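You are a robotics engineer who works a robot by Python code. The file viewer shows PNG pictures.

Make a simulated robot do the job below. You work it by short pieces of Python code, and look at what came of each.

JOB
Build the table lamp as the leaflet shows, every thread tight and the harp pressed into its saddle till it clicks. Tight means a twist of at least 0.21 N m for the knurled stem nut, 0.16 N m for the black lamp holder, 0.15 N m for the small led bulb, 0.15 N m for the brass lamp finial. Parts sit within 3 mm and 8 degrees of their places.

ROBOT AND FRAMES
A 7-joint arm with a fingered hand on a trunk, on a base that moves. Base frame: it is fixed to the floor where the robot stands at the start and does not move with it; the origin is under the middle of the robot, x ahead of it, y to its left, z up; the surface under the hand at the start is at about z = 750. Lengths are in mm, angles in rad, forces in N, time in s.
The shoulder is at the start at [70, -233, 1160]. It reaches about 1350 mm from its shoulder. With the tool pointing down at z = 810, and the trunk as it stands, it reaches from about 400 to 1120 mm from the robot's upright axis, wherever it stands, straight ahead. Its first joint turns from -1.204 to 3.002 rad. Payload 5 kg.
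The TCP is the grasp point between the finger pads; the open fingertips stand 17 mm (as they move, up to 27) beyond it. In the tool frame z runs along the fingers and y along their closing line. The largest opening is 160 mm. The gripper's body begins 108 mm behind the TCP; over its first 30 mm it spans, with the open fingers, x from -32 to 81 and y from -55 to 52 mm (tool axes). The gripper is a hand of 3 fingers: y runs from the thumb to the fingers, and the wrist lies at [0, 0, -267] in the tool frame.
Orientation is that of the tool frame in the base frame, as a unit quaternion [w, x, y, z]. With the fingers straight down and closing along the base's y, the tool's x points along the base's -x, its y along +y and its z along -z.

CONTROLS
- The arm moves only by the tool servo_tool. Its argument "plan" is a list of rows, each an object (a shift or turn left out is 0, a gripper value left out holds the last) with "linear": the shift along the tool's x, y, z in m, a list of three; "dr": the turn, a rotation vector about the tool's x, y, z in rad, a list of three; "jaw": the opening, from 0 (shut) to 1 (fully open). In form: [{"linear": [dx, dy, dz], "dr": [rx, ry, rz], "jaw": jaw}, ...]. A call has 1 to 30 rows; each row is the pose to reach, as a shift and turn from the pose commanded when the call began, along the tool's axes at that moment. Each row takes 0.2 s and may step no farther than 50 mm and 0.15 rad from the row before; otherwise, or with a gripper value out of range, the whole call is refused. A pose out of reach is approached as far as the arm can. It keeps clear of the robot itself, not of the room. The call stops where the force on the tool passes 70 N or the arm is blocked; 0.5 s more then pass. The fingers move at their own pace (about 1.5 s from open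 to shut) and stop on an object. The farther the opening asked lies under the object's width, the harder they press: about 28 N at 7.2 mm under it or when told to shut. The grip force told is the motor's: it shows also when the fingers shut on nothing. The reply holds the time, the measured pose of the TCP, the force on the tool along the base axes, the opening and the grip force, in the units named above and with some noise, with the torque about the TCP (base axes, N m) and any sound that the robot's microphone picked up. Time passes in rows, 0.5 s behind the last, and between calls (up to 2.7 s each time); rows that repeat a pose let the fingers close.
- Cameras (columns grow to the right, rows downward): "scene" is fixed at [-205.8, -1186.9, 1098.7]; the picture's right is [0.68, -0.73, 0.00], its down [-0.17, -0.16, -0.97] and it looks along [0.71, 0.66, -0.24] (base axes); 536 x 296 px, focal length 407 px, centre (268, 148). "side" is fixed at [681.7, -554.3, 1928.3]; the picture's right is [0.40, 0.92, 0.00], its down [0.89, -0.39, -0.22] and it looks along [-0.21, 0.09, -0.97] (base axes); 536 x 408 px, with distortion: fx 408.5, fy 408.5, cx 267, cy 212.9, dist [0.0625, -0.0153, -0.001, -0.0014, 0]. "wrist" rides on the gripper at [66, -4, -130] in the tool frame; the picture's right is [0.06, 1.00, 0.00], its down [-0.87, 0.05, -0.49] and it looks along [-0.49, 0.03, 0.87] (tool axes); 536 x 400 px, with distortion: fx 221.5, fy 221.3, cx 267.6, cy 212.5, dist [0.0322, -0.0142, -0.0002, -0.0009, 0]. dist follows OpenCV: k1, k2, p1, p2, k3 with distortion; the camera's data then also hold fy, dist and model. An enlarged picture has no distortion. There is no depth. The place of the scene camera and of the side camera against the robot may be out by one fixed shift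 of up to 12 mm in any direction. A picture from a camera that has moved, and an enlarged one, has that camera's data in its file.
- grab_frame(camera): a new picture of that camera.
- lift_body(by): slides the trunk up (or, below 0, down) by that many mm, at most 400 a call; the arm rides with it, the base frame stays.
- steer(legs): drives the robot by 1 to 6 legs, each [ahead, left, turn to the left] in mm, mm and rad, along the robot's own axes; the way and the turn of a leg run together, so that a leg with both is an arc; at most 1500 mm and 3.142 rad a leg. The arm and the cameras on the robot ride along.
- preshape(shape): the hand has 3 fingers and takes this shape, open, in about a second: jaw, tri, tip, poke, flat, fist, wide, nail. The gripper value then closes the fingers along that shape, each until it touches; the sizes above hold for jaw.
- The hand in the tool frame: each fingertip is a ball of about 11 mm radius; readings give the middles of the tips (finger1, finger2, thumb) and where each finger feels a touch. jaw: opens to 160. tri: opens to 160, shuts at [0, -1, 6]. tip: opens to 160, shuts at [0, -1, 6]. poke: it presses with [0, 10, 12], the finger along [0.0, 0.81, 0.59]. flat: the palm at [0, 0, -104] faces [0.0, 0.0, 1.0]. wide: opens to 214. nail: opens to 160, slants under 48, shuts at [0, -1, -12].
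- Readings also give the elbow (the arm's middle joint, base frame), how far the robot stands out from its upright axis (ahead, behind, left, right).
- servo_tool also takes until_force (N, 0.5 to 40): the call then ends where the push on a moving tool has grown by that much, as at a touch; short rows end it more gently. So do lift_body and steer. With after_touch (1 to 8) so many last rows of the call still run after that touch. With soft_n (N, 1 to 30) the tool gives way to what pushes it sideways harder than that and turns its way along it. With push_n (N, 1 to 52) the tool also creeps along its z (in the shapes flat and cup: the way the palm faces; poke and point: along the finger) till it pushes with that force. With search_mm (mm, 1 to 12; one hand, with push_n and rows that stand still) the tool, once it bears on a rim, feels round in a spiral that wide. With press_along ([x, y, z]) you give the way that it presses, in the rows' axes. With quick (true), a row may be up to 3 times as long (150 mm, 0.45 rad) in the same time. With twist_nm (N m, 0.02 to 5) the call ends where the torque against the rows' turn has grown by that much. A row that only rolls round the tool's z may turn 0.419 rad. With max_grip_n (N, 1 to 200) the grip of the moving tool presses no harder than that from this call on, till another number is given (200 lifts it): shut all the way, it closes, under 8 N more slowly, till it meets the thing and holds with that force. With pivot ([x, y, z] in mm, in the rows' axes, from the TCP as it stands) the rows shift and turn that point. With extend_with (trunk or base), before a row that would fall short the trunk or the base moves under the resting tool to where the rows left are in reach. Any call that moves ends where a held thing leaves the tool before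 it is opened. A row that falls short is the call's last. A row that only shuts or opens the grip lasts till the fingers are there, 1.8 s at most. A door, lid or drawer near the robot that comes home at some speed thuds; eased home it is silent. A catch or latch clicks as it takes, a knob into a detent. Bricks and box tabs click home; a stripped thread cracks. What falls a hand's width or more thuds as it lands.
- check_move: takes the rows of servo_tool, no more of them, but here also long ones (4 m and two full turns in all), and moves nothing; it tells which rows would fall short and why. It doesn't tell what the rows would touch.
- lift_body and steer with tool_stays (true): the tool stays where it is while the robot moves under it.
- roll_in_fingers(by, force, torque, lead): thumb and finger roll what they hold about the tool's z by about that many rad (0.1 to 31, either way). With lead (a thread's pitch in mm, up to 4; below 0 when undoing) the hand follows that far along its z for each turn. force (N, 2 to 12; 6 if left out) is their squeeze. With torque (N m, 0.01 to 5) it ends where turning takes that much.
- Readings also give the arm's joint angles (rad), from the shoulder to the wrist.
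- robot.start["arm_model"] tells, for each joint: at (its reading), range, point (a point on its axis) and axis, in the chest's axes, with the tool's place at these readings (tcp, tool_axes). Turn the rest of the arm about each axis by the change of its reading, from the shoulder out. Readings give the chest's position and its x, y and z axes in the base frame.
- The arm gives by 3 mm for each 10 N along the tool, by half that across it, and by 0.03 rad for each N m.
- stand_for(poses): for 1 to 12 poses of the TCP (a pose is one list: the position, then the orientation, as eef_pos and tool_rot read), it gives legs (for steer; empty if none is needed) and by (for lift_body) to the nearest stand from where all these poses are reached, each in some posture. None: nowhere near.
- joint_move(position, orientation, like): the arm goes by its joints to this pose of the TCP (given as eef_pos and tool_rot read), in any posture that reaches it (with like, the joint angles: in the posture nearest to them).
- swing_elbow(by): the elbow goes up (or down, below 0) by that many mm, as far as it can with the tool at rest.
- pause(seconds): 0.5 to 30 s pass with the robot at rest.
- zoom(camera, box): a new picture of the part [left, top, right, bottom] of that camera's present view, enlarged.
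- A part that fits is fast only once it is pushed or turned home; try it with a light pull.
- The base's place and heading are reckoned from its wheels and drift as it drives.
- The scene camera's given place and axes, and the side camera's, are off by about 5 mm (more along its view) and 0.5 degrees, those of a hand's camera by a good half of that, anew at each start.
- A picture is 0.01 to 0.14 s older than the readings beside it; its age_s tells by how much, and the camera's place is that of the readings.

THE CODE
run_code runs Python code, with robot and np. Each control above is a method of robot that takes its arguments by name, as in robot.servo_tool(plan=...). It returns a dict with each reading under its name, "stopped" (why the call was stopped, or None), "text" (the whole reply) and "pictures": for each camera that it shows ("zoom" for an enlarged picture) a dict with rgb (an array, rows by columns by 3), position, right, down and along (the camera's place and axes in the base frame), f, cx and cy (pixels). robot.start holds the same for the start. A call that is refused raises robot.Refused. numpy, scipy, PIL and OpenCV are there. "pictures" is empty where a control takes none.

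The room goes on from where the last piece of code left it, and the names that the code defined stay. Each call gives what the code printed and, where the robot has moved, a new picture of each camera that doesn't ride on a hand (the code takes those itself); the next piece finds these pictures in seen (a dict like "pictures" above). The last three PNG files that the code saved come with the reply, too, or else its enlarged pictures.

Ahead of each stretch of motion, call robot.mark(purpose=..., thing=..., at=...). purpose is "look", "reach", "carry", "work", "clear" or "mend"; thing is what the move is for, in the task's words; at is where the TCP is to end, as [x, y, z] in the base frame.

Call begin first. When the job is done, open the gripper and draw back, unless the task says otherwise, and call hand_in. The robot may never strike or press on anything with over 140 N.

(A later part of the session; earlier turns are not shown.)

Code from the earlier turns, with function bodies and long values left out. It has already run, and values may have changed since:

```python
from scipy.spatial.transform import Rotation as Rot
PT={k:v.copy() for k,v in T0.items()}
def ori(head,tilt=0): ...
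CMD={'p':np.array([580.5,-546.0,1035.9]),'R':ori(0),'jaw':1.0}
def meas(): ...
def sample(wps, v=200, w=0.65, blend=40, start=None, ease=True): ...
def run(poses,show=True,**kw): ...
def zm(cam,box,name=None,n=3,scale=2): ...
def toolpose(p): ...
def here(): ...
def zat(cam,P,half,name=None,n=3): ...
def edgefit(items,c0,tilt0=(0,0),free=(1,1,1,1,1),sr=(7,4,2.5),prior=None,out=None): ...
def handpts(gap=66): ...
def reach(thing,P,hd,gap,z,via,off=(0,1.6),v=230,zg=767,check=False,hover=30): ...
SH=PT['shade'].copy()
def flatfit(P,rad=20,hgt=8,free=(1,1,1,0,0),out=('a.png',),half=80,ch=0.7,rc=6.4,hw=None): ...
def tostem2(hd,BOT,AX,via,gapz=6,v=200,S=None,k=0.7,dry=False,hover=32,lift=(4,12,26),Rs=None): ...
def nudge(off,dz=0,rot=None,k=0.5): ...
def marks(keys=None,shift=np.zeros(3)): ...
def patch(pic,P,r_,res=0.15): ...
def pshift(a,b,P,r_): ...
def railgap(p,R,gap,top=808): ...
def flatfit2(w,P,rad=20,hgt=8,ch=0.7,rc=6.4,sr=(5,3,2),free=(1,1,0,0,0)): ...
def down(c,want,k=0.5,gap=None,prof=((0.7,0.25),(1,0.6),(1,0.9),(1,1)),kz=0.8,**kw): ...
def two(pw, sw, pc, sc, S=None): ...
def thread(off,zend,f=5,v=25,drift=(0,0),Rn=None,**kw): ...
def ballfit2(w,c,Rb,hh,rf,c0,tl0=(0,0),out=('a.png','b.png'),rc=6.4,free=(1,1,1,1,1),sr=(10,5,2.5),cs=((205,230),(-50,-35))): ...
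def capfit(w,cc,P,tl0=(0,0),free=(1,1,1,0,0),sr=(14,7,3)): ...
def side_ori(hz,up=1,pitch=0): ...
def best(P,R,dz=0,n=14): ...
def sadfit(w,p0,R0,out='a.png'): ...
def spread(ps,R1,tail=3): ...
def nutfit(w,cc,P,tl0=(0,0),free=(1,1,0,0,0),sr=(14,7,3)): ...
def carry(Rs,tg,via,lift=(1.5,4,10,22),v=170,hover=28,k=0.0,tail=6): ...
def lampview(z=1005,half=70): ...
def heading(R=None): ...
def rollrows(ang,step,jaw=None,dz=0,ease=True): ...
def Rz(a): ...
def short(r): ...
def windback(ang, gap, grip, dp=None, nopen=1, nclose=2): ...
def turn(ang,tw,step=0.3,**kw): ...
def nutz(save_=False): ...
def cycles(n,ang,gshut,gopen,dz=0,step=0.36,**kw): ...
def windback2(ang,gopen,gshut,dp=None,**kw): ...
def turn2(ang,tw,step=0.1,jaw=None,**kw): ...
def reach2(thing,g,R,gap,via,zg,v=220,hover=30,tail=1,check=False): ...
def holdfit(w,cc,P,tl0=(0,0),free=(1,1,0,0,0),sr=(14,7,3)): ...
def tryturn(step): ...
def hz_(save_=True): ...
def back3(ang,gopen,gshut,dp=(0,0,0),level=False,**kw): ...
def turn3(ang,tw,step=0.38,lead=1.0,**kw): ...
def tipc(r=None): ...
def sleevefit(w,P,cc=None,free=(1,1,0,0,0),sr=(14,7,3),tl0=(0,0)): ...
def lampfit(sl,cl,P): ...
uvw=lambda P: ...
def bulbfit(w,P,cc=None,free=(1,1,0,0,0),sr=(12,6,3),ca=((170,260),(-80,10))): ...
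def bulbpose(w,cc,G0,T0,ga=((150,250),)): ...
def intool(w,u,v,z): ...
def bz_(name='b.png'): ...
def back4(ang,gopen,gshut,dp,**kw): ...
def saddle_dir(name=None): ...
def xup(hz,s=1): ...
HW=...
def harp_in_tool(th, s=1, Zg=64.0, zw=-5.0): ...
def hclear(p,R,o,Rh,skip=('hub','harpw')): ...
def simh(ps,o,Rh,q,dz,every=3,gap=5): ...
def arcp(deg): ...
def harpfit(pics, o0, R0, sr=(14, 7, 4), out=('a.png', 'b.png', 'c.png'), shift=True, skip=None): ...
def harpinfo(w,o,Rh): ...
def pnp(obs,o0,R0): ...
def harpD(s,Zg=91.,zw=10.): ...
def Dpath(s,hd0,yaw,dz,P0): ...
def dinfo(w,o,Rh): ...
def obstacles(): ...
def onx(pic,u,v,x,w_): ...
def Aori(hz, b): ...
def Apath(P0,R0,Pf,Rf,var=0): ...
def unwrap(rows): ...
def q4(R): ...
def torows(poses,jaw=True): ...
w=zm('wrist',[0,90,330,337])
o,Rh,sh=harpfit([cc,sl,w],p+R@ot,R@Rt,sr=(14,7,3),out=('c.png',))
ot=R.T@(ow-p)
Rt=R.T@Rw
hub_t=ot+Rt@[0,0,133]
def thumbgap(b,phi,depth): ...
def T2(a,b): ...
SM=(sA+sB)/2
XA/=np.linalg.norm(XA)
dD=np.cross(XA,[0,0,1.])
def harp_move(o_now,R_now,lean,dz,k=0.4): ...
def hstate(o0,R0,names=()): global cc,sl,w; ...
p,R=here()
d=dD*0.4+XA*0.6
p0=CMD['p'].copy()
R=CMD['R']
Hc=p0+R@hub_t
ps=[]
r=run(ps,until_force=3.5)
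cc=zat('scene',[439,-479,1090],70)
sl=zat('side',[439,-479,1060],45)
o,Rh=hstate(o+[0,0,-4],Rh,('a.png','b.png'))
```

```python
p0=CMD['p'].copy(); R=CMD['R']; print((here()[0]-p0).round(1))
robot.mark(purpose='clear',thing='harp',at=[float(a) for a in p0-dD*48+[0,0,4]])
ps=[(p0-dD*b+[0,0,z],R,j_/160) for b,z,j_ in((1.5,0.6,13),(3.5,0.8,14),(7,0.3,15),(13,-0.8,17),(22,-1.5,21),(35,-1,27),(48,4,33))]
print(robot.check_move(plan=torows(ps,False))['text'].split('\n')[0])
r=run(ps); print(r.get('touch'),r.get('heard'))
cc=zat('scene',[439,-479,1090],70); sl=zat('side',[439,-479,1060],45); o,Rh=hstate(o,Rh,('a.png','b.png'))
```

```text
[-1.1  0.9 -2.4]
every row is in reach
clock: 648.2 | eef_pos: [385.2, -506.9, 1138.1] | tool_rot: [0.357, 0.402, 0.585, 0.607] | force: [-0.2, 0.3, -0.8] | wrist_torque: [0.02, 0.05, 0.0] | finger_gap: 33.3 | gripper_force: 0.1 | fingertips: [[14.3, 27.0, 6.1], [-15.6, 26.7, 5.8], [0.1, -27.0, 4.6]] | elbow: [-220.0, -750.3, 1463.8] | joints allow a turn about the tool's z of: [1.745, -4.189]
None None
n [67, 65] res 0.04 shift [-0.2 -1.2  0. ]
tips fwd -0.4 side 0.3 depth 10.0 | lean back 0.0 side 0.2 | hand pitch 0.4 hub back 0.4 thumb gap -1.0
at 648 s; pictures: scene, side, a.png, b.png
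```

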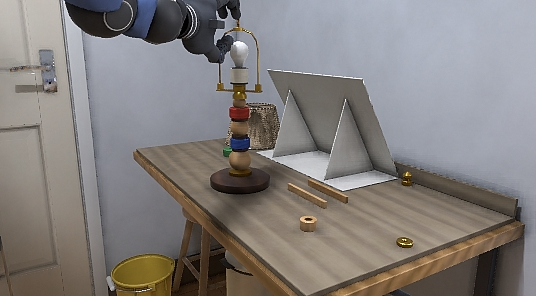

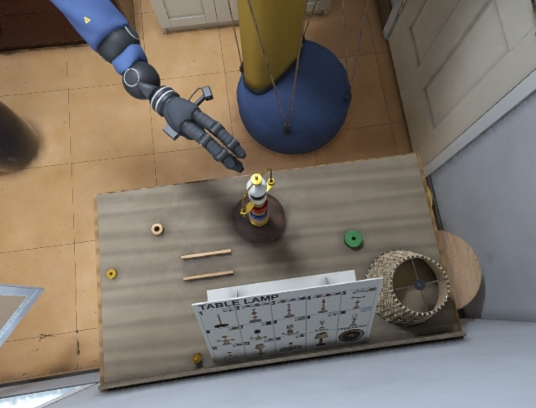

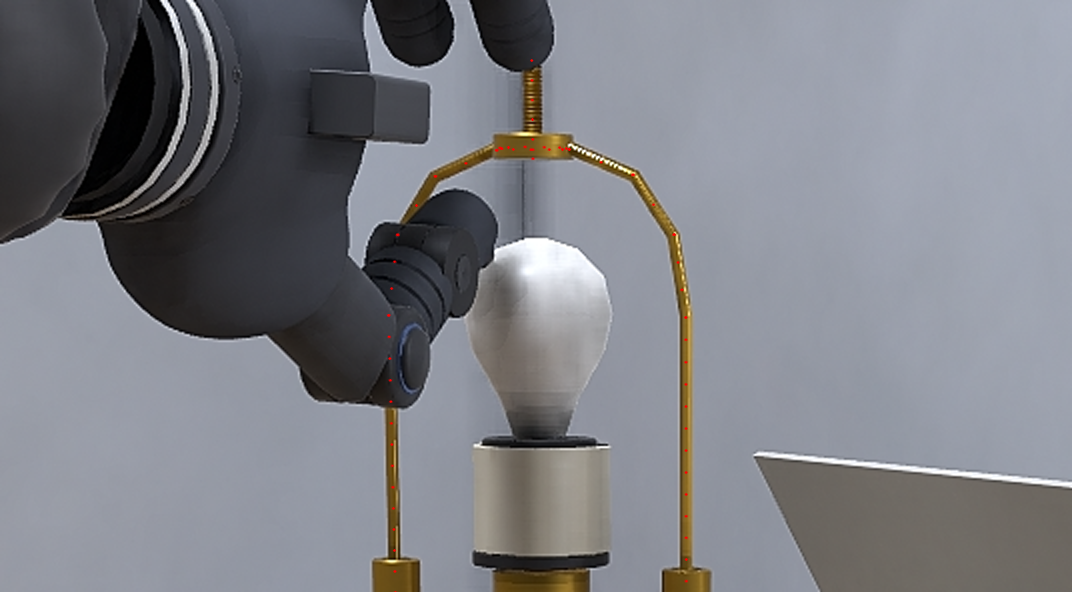

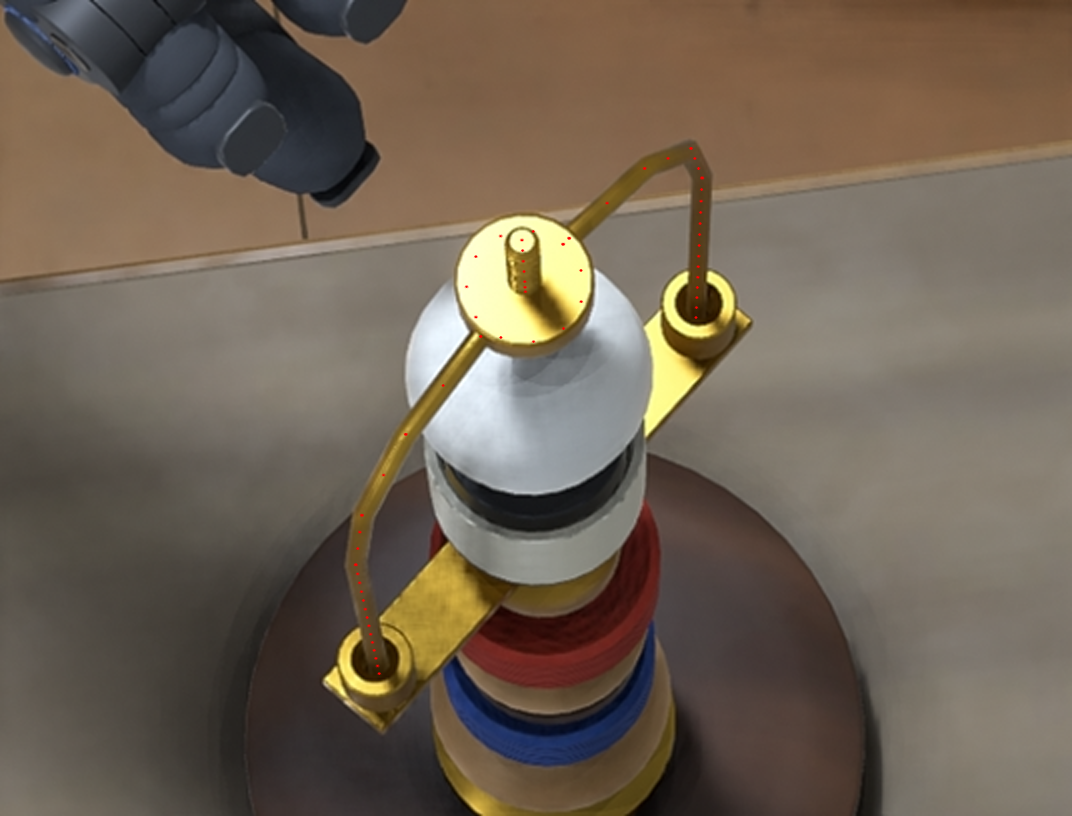

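```python
HB=o+Rh@[0,0,133]; print(HB)
hdP=np.degrees(np.arctan2(dD[1],dD[0]))-90; Rv=ori(hdP,0); hz=hdP+90
g=np.r_[HB[:2],1163.]-Rv@[0,0.3,0]
wp=[(HB-dD*56+[0,0,35],side_ori(hz,1,32),34),(HB-dD*32+[0,0,62],side_ori(hz,1,64),34),(g+[0,0,26],side_ori(hz,1,86),34),(g,Rv,34)]
ps=sample(wp,v=120,w=0.68,blend=25); ps+=[ps[-1]]
HWw=HW@Rh.T+o
def tipclear(p,R,gap):
    y=gap/2+11; P=np.array([(x,s*y,5.5,11.5) for x,s in((15,1),(-15,1),(0,-1))]+[(x,s*(y+3),15,6) for x,s in((15,1),(-15,1),(0,-1))]+[(x,s*(y+17),-16,12) for x,s in((15,1),(-15,1),(0,-1))]+[(0,-60,-49,15)])
    Wp=P[:,:3]@R.T+p; return round(float((np.linalg.norm(Wp[:,None]-HWw[None],axis=2)-P[:,3:]-3).min())),round(float((np.linalg.norm(Wp-[439,-479,1084.3],axis=1)-P[:,3]-23).min()))
print([tipclear(a,b,34) for a,b,_ in ps]); print(len(ps),robot.check_move(plan=torows(ps,False))['text'].split('\n')[0])
robot.mark(purpose='reach',thing='harp',at=[float(g[0]),float(g[1]),1144.])
r=run(ps); print(r['joint angles'],(here()[0]-g).round(1))
w=zm('wrist',[170,100,370,250],'a.png'); cc=zat('scene',[439,-479,1140],36,'b.png')
```

```text
[ 438.52113271 -478.68096517 1132.90912523]
[(35, 26), (35, 31), (34, 37), (33, 43), (32, 48), (30, 53), (29, 57), (29, 63), (29, 67), (28, 68), (26, 66), (24, 63), (15, 50), (14, 42), (14, 42)]
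15 every row is in reach
clock: 652.2 | eef_pos: [438.5, -477.4, 1160.9] | tool_rot: [0.0, 0.531, 0.847, -0.003] | force: [0.1, -0.1, 0.8] | wrist_torque: [-0.01, 0.04, 0.0] | finger_gap: 33.8 | gripper_force: 0.0 | fingertips: [[14.4, 28.0, 6.0], [-15.6, 26.7, 5.8], [0.1, -27.0, 4.6]] | elbow: [105.6, -635.9, 1758.6] | joints allow a turn about the tool's z of: [0.873, -5.061]
[0.204, 2.281, -0.597, 2.234, -0.897, 0.351, 2.046] [-0.1  1.4 -1.2]
at 652 s; pictures: scene, side, a.png, b.png
```

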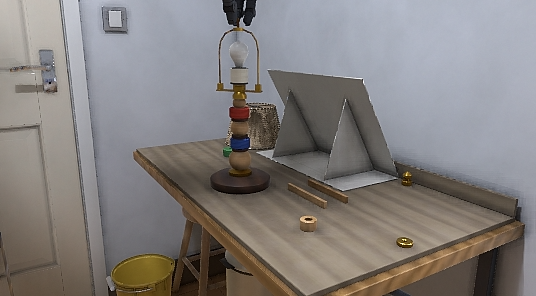

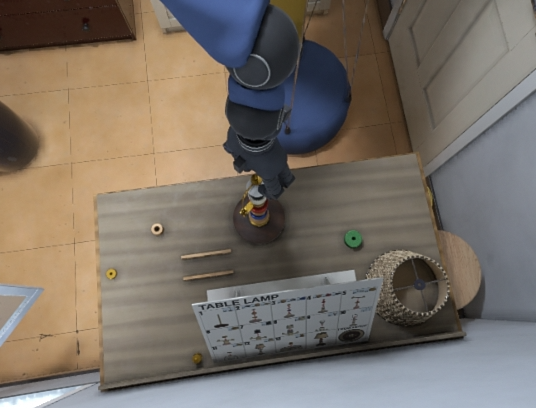

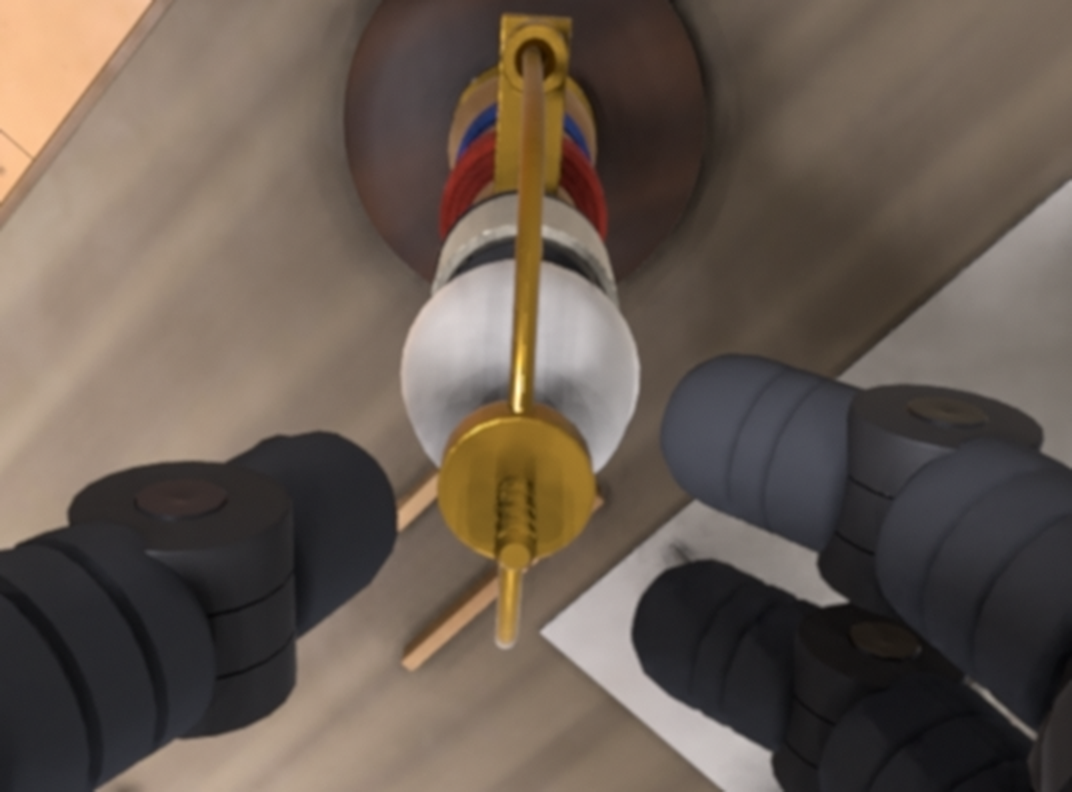

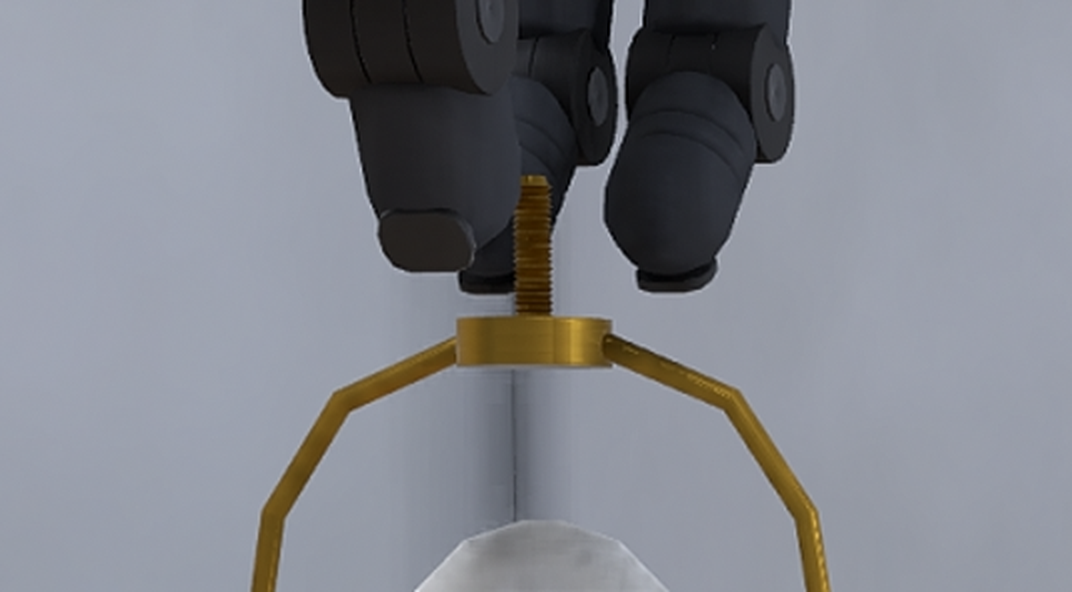

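```python
def hubfit(w,P,free=(1,1,0,0,0),out=('a.png',)):
    c,_,m=edgefit([(w,11.9,-0.2,(70,290)),(w,12.0,-7.2,(-60,-15)),(w,12.0,-7.2,(15,60))],P,free=free,sr=(12,5,2.5),out=out); p,R=toolpose(w); print(c.round(1),round(m,2),'in tool',(R.T@(c-p)).round(1)); return c
ct=hubfit(w,HB+[0,0,3.6],free=(1,1,1,0,0)); ct=hubfit(w,np.r_[ct[:2],(ct[2]+1136.6)/2])
r=down(ct,[0.5,0.8,6.3],k=0.5,gap=28)
w=zm('wrist',[170,110,370,260]); cc=zat('scene',[439,-479,1135],30,'b.png'); ct2=hubfit(w,ct,free=(1,1,1,0,0))
```

```text
[ 438.4 -481.  1136. ] 0.24 in tool [-3.3 -0.9 26.4]
[ 438.4 -480.9 1136.3] 0.22 in tool [-3.2 -0.9 26.1]
e [-0.1  1.4 -1.2] d [ -0.3  -3.5 -19.4] des [ 437.9 -481.7 1142.6]
clock: 653.2 | eef_pos: [437.0, -480.1, 1143.1] | tool_rot: [0.001, 0.531, 0.847, -0.004] | force: [-0.1, 0.3, 0.1] | wrist_torque: [0.01, -0.01, 0.01] | finger_gap: 27.6 | gripper_force: 0.0 | fingertips: [[14.5, 23.4, 5.8], [-14.9, 24.5, 6.9], [0.3, -25.7, 4.7]] | elbow: [114.5, -642.4, 1748.1] | joints allow a turn about the tool's z of: [1.047, -5.061]
[ 438.9 -479.5 1136.3] 0.38 in tool [0.3 1.4 6.3]
at 653 s; pictures: scene, side, b.png, a.png
```

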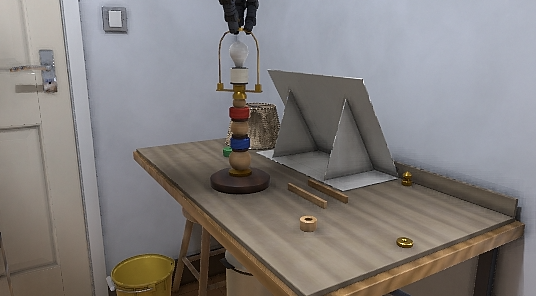

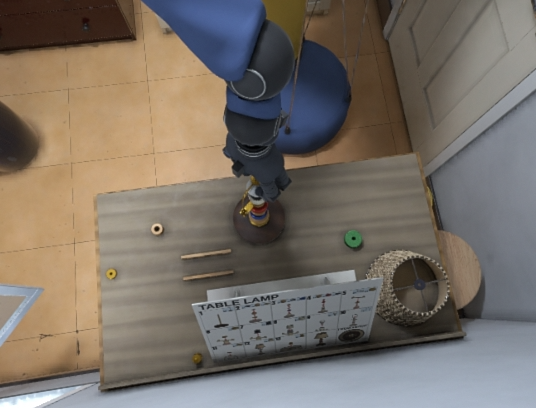

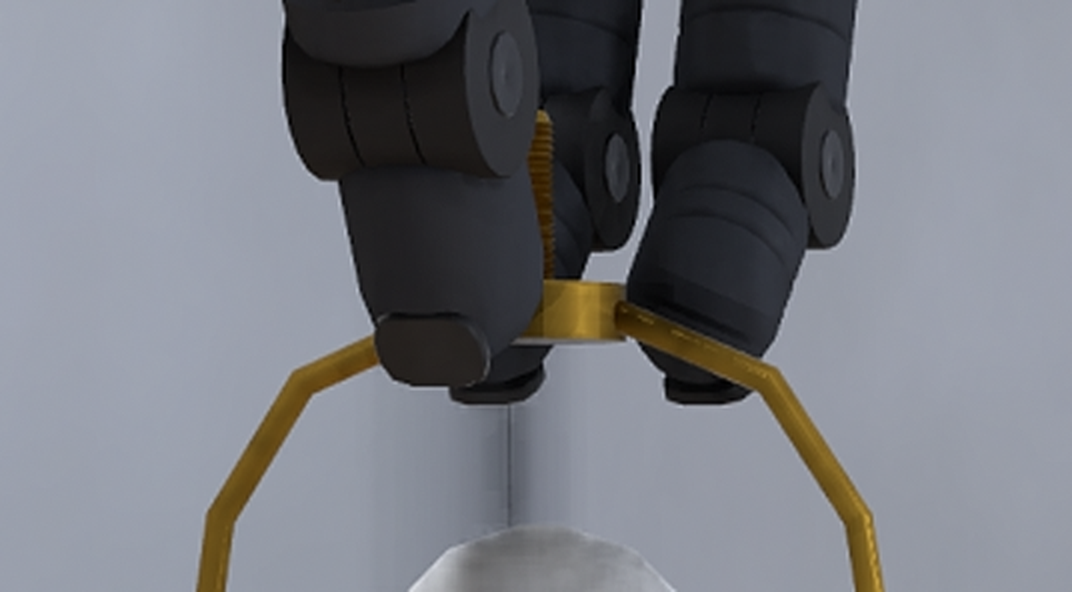

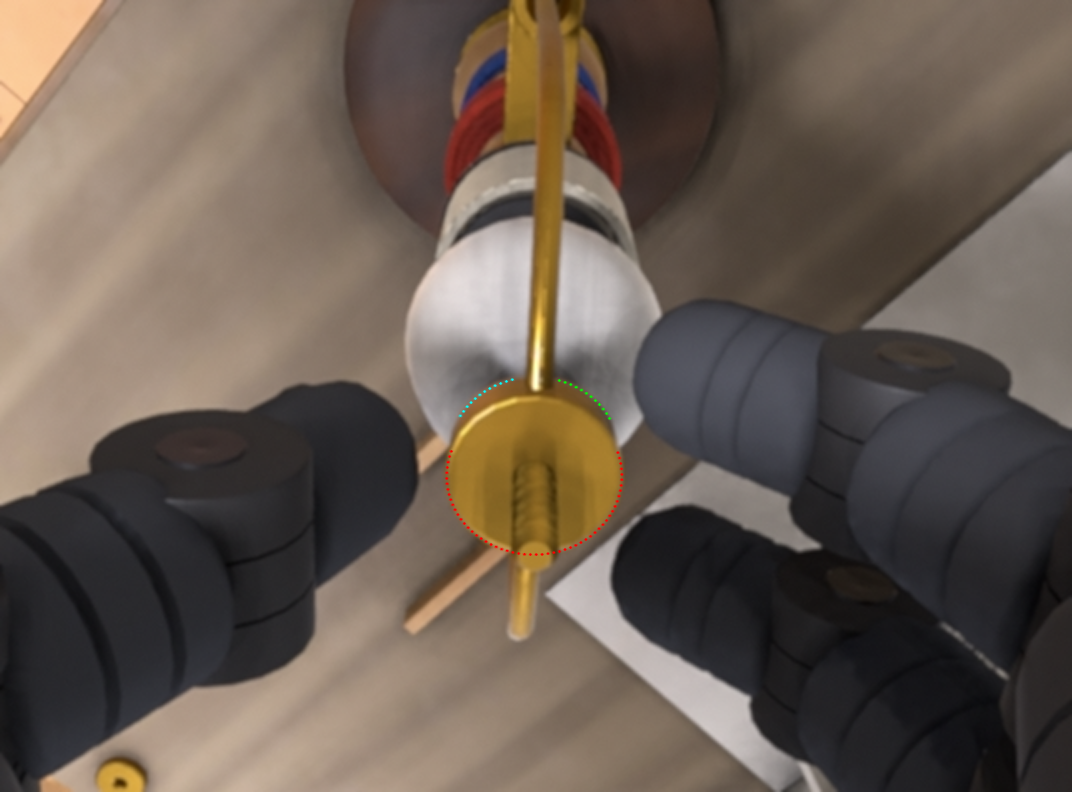

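```python
R=CMD['R']; p1=CMD['p']+R@[0,0.3,0.5]
r=run([(p1,R,6/160)]*2,max_grip_n=26); print(r.get('touch'),tipc())
robot.mark(purpose='work',thing='harp',at=[float(p1[0]),float(p1[1]),1138.])
r=run([(p1+[0,0,-1.5*i],R,CMD['jaw']) for i in range(1,10)],until_force=28); print(r['text'])
cc=zat('scene',[439,-479,1090],70); sl=zat('side',[439,-479,1060],45); o,Rh=hstate(o+[0,0,-2],Rh,('a.png','b.png'))
```

```text
clock: 654.5 | eef_pos: [438.4, -480.8, 1140.4] | tool_rot: [0.001, 0.531, 0.847, -0.002] | force: [-0.1, 0.7, -0.5] | wrist_torque: [0.01, -0.05, -0.03] | finger_gap: 18.5 | gripper_force: 26.5 | fingertips: [[15.0, 16.3, 5.6], [-15.5, 15.7, 4.8], [-0.3, -17.1, 3.3]] | touch: [[10.0, 11.2, 5.3], [-8.3, 11.2, 4.8], [0.1, -8.3, 3.1]] | elbow: [118.6, -644.9, 1747.9] | joints allow a turn about the tool's z of: [1.047, -5.061]
[[10.0, 11.2, 5.3], [-8.3, 11.2, 4.8], [0.1, -8.3, 3.1]] [0.00644663 2.96396307]
clock: 656.6 | eef_pos: [437.0, -481.3, 1135.6] | tool_rot: [0.002, 0.531, 0.847, -0.002] | force: [-2.4, -4.6, 21.9] | wrist_torque: [0.03, -0.03, 0.01] | finger_gap: 18.6 | gripper_force: 25.7 | fingertips: [[14.6, 15.4, 3.4], [-15.5, 14.1, 4.6], [-0.1, -18.0, 3.4]] | touch: [[9.6, 9.4, 3.6], [-10.1, 9.0, 4.4], [-0.1, -9.1, 3.2]] | elbow: [119.1, -646.1, 1742.9] | joints allow a turn about the tool's z of: [0.873, -5.061] | heard: snap
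clock: 656.6
eef_pos: [437.0, -481.3, 1135.6]
tool_rot: [0.002, 0.531, 0.847, -0.002]
force: [-2.4, -4.6, 21.9]
wrist_torque: [0.03, -0.03, 0.01]
finger_gap: 18.6
gripper_force: 25.7
shape: jaw
fingertips: [[14.6, 15.4, 3.4], [-15.5, 14.1, 4.6], [-0.1, -18.0, 3.4]]
touch: [[9.6, 9.4, 3.6], [-10.1, 9.0, 4.4], [-0.1, -9.1, 3.2]]
joint angles: [0.19, 2.243, -0.618, 2.229, -0.888, 0.302, 2.039]
elbow: [119.1, -646.1, 1742.9]
joints allow a turn about the tool's z of: [0.873, -5.061]
trunk travel left (down, up): [-801.0, 139.0]
robot x, y, heading: [-199.1, -32.0, 0.434]
stands out: [464.0, 280.0, 280.0, 786.0]
chest position: [-197.9, -42.8, 1409.1]
chest axes: [[0.9091, 0.4165, -0.0001], [-0.4165, 0.9091, 0.0047], [0.0021, -0.0043, 1.0]]
heard: snap
n [76, 26] res 0.05 shift [ 0.1 -0.7  0. ]
tips fwd -0.3 side 0.1 depth 11.3 | lean back -0.5 side 0.3 | hand pitch 57.3 hub back -0.9 thumb gap 11.1
at 657 s; pictures: scene, side, a.png, b.png
```

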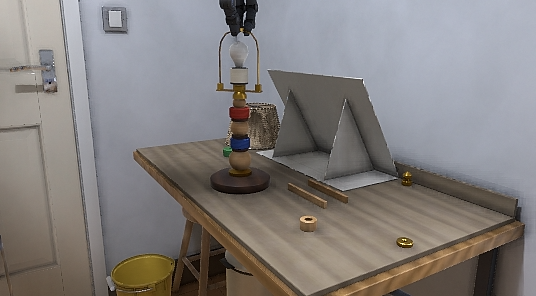

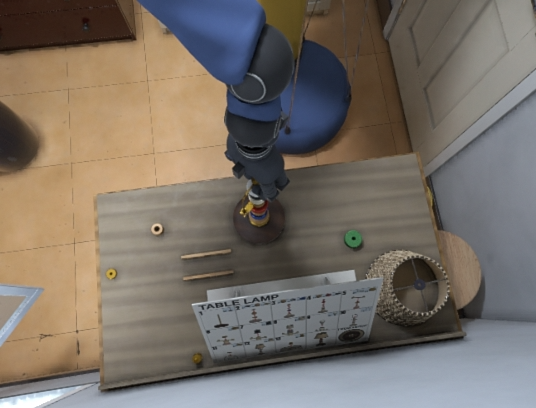

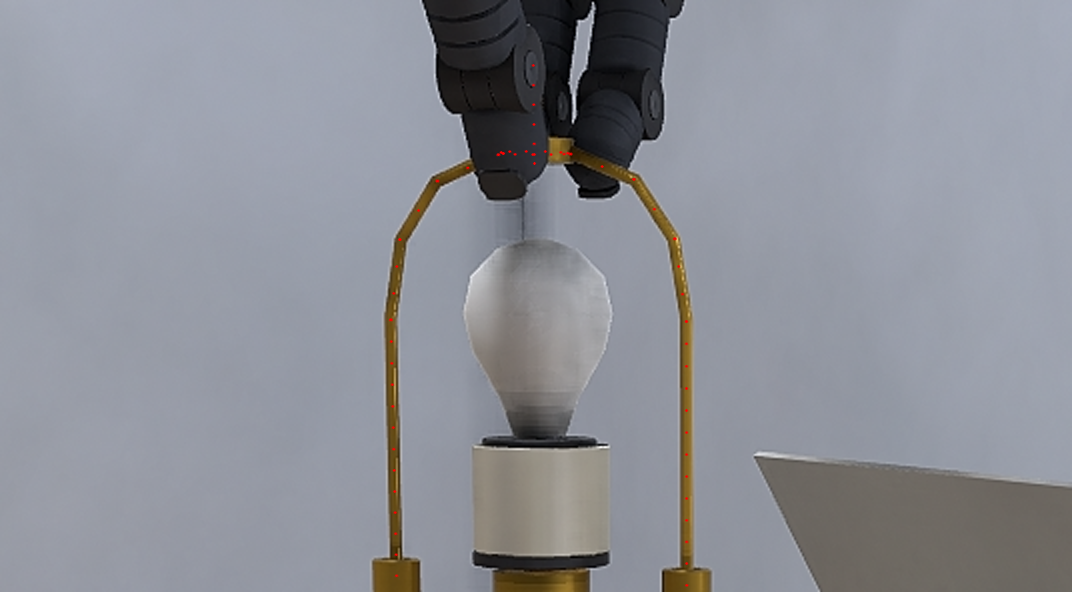

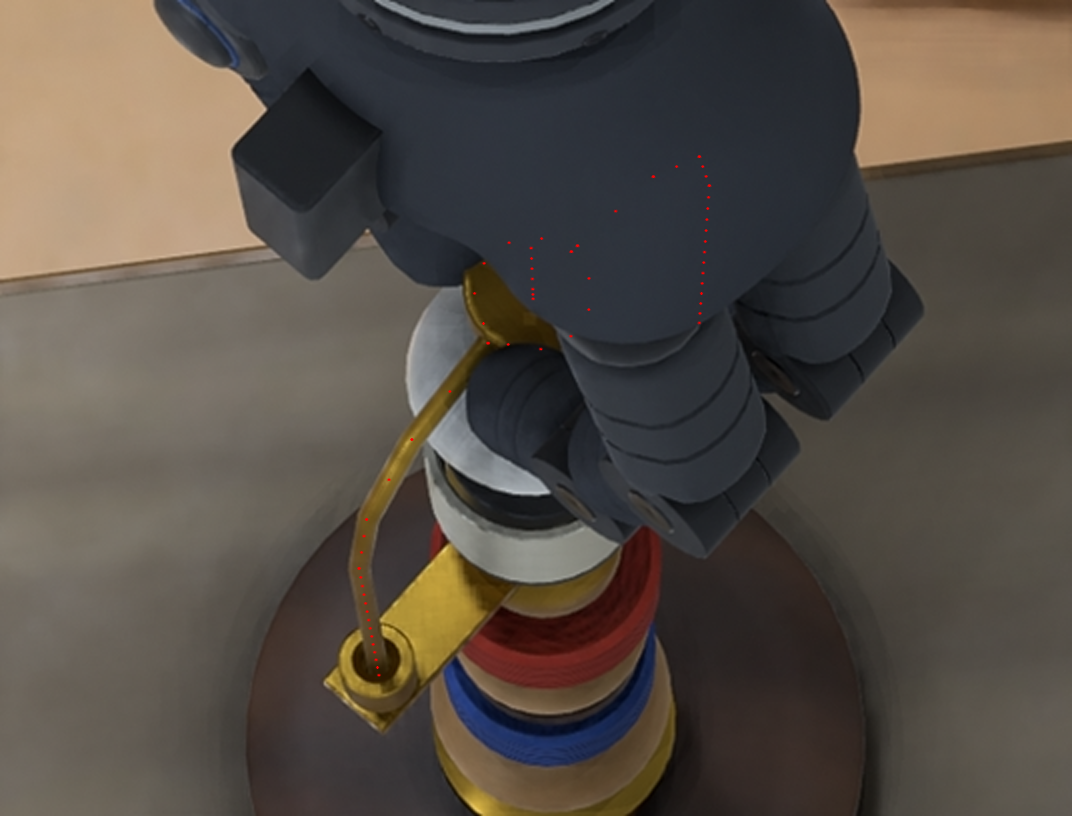

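```python
p1=CMD['p'].copy(); R=CMD['R']; print(p1,meas()[0]); up=meas()[0][2]-p1[2]
if up<3: print('synced?')
r=run([(p1+[0,0,z],R,CMD['jaw']) for z in(up*0.35,up*0.7,up,up+0.8,up+1.6,up+1.6,up+1.6)]); print(r.get('heard'))
cc=zat('scene',[439,-479,1090],70); sl=zat('side',[439,-479,1060],45); o,Rh=hstate(o,Rh,('a.png',))
```

```text
[ 438.22051821 -482.2122559  1129.57446243] [ 437.  -481.3 1135.6]
clock: 658.3 | eef_pos: [436.9, -481.5, 1136.0] | tool_rot: [0.001, 0.531, 0.847, -0.002] | force: [-1.6, -1.9, 5.0] | mean force: [-1.52, -2.02, 5.12] | wrist_torque: [0.03, -0.05, 0.0] | finger_gap: 18.1 | gripper_force: 26.2 | fingertips: [[14.9, 14.4, 5.1], [-15.5, 14.1, 4.6], [-0.1, -18.0, 3.4]] | touch: [[9.9, 10.5, 4.2], [-9.4, 9.9, 3.9], [0.0, -8.9, 3.0]] | elbow: [117.2, -647.0, 1742.3] | joints allow a turn about the tool's z of: [0.873, -5.061]
None
n [76, 27] res 0.05 shift [ 0.2 -0.6 -0. ]
tips fwd -0.3 side 0.0 depth 11.3 | lean back -0.4 side 0.3 | hand pitch 57.3 hub back -0.7 thumb gap 11.2
at 658 s; pictures: scene, side, a.png
```

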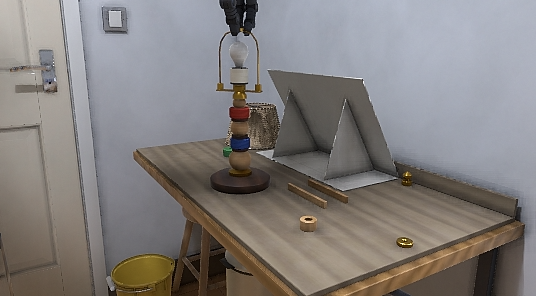

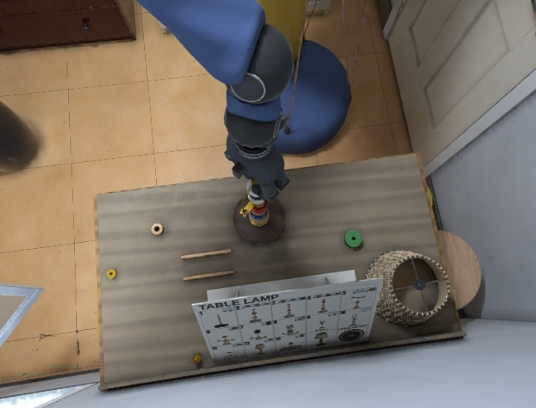

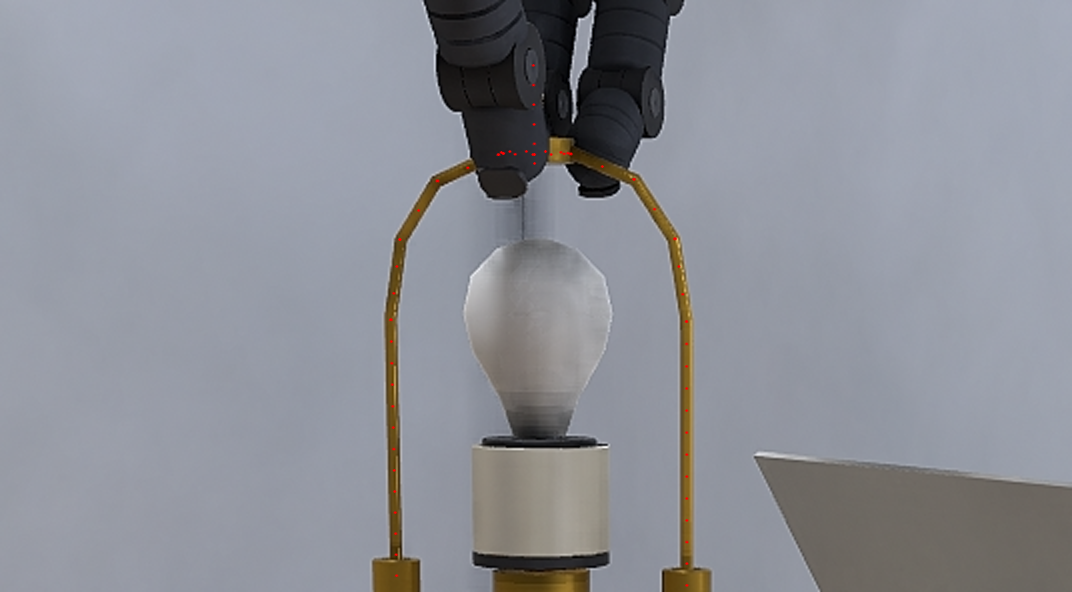

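```python
p1=CMD['p'].copy(); R=CMD['R']
r=run([(p1+[-0.4*a,-0.5*a,z],R,CMD['jaw']) for a,z in((0.5,1.3),(1,2.6),(1,3.6),(1,3.6),(1,3.6))]); print(r.get('heard'))
cc=zat('scene',[439,-479,1090],70); sl=zat('side',[439,-479,1060],45); o,Rh=hstate(o,Rh,('a.png',))
zm('side',[80,250,140,296],'b.png'); zat('scene',PT['washer'],22,'c.png')
```

```text
clock: 659.4 | eef_pos: [437.8, -480.7, 1136.5] | tool_rot: [0.0, 0.531, 0.847, -0.003] | force: [-0.9, -3.0, -0.5] | mean force: [-0.29, -2.97, 0.41] | wrist_torque: [0.01, -0.04, -0.02] | finger_gap: 17.5 | gripper_force: 26.2 | fingertips: [[14.9, 14.4, 5.1], [-14.5, 15.0, 4.7], [-0.1, -18.0, 3.4]] | touch: [[9.7, 9.6, 5.3], [-8.8, 10.7, 5.3], [-0.1, -9.7, 3.9]] | elbow: [115.6, -642.8, 1742.5] | joints allow a turn about the tool's z of: [0.873, -5.061]
None
n [76, 24] res 0.05 shift [ 0.2 -0.7  0. ]
tips fwd -0.1 side 0.2 depth 11.2 | lean back -0.4 side 0.3 | hand pitch 57.3 hub back -0.8 thumb gap 11.2
at 659 s; pictures: scene, side, a.png, b.png, c.png
```

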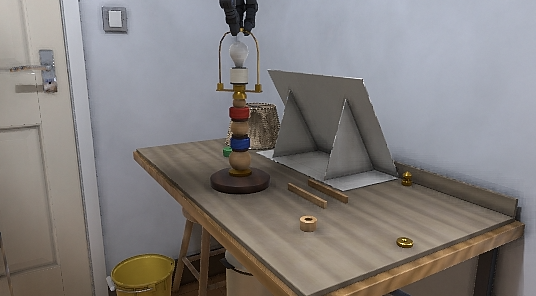

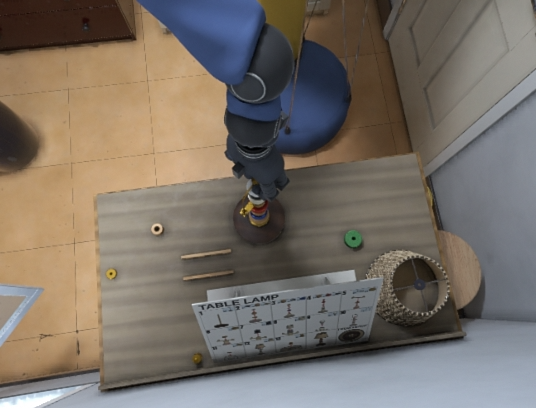

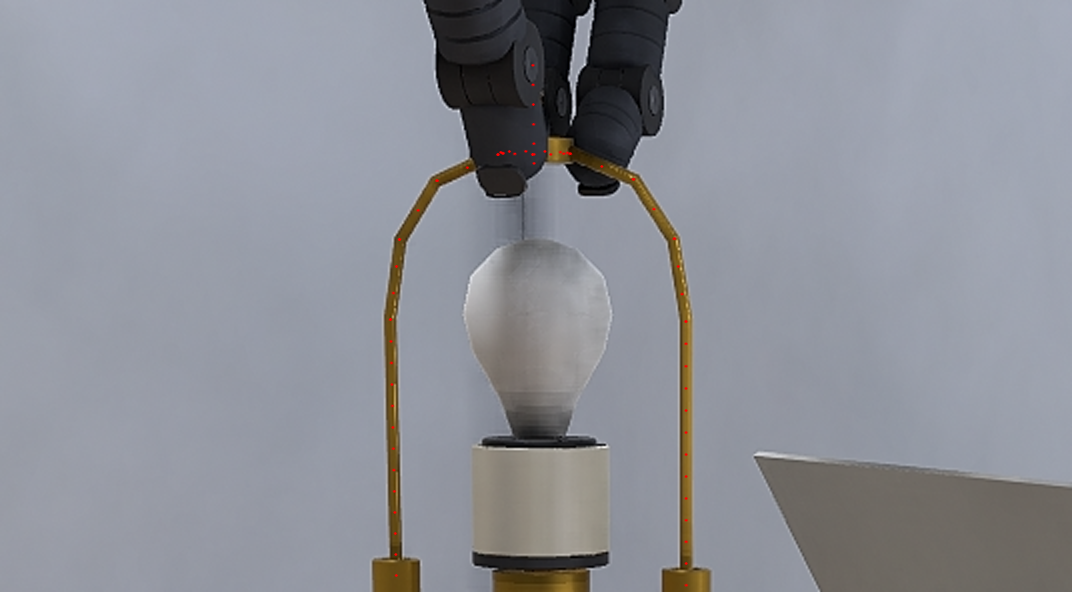

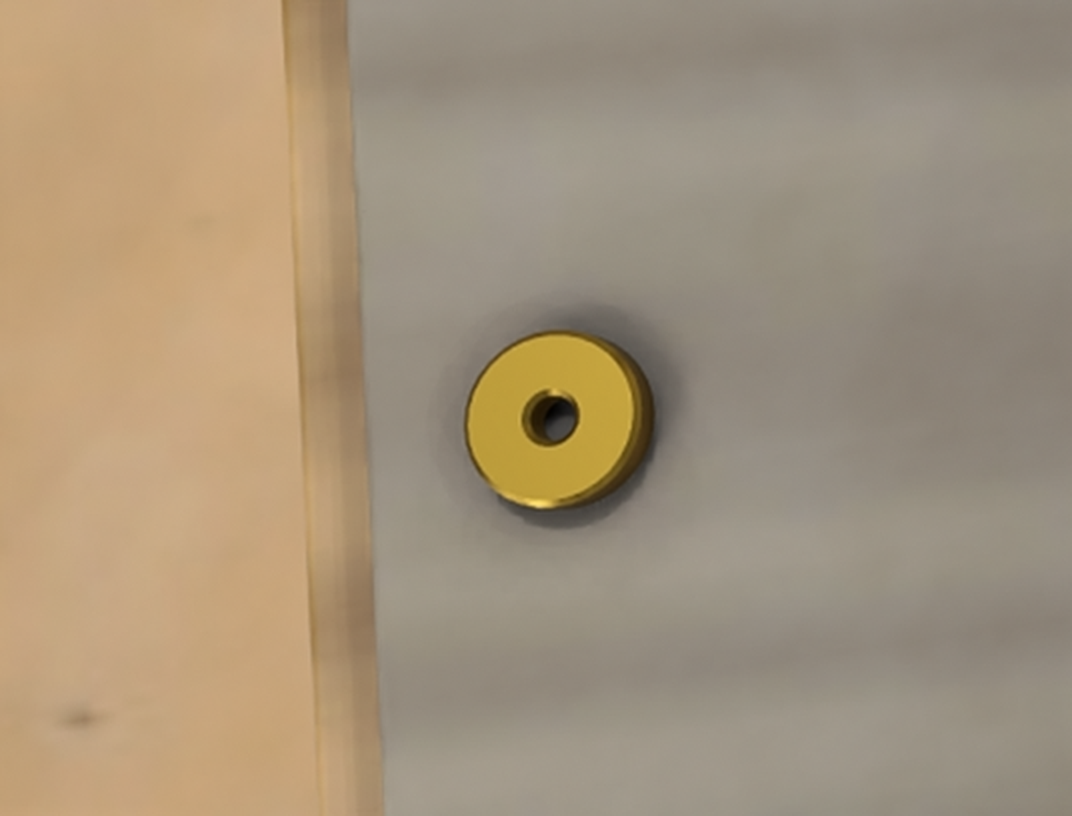

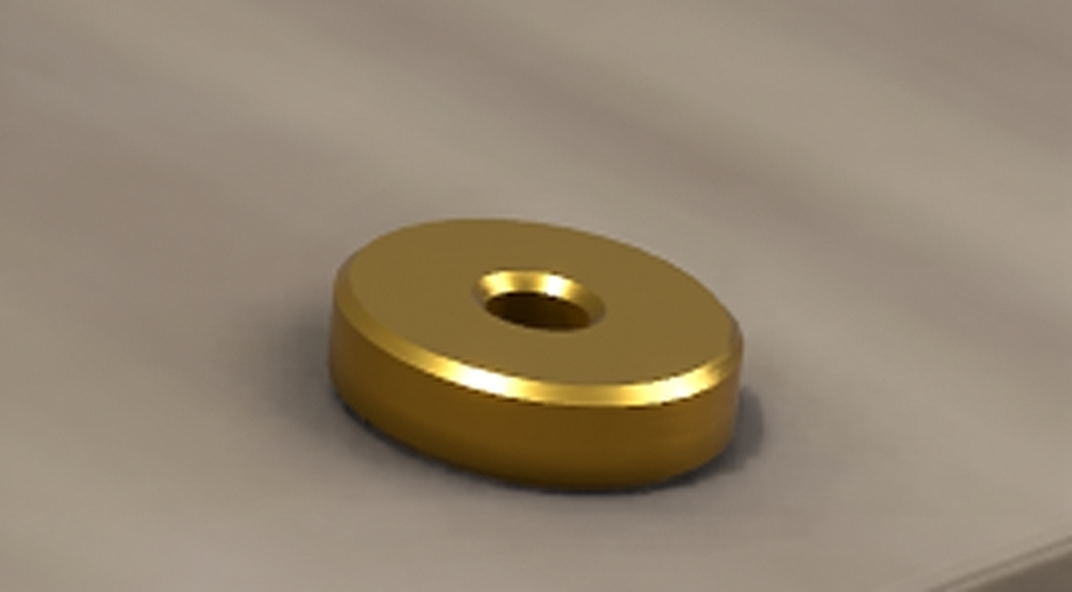

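```python
p1=CMD['p'].copy(); R=CMD['R']
ps=[(p1+[0,-0.5*min(1,z/2),z],R,CMD['jaw']) for z in(0.8,1.6,2.4,3.2,3.2,3.2)]
r=run(ps,until_force=4); print(r.get('heard'))
cc=zat('scene',[439,-479,1090],70); sl=zat('side',[439,-479,1060],45); o,Rh=hstate(o,Rh,('a.png',))
```

```text
clock: 660.9 | eef_pos: [436.2, -481.1, 1138.5] | tool_rot: [0.001, 0.53, 0.848, -0.001] | force: [0.0, -0.7, -0.1] | wrist_torque: [0.04, -0.02, -0.03] | finger_gap: 17.0 | gripper_force: 25.9 | fingertips: [[14.9, 14.4, 5.1], [-15.4, 13.9, 5.7], [-0.1, -18.0, 3.4]] | touch: [[10.5, 9.8, 5.2], [-9.1, 9.9, 4.9], [-0.4, -8.7, 2.4]] | elbow: [114.8, -644.1, 1743.4] | joints allow a turn about the tool's z of: [1.047, -5.061] | stopped in row 5: the force on the tool changed by as much as was asked; the commanded pose now lies on the row's line, as far along as the tool got
None
n [76, 27] res 0.04 shift [ 0.3 -0.8 -0.1]
tips fwd 0.2 side 0.3 depth 11.3 | lean back 0.2 side 0.0 | hand pitch 57.3 hub back 0.4 thumb gap 11.4
at 661 s; pictures: scene, side, a.png
```

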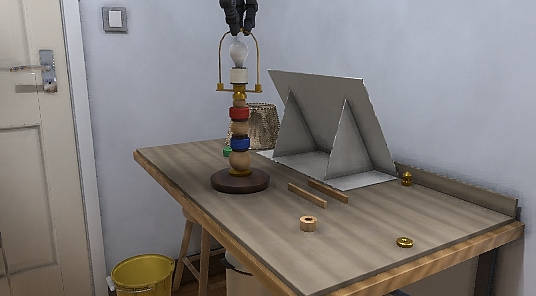

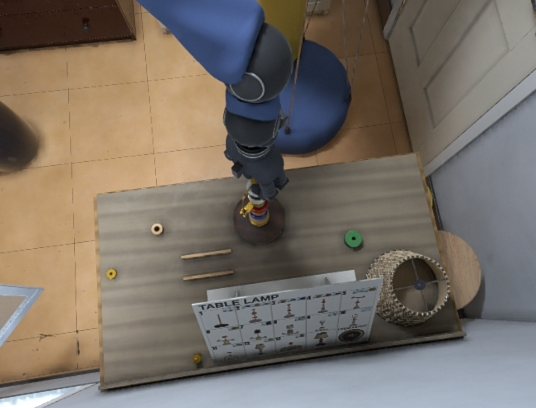

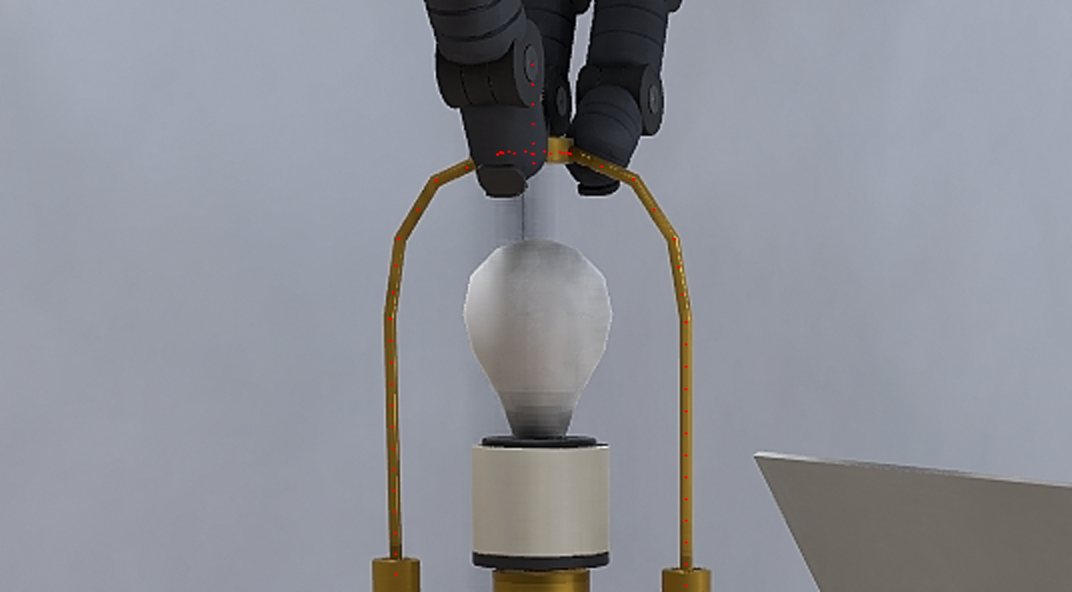

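```python
sh_s=zat('side',SH,40,'a.png'); sh_c=zat('scene',SH+[0,0,-5],27,'b.png'); zm('side',[195,325,395,375],'c.png')
```

```text
at 661 s; pictures: a.png, b.png, c.png
```

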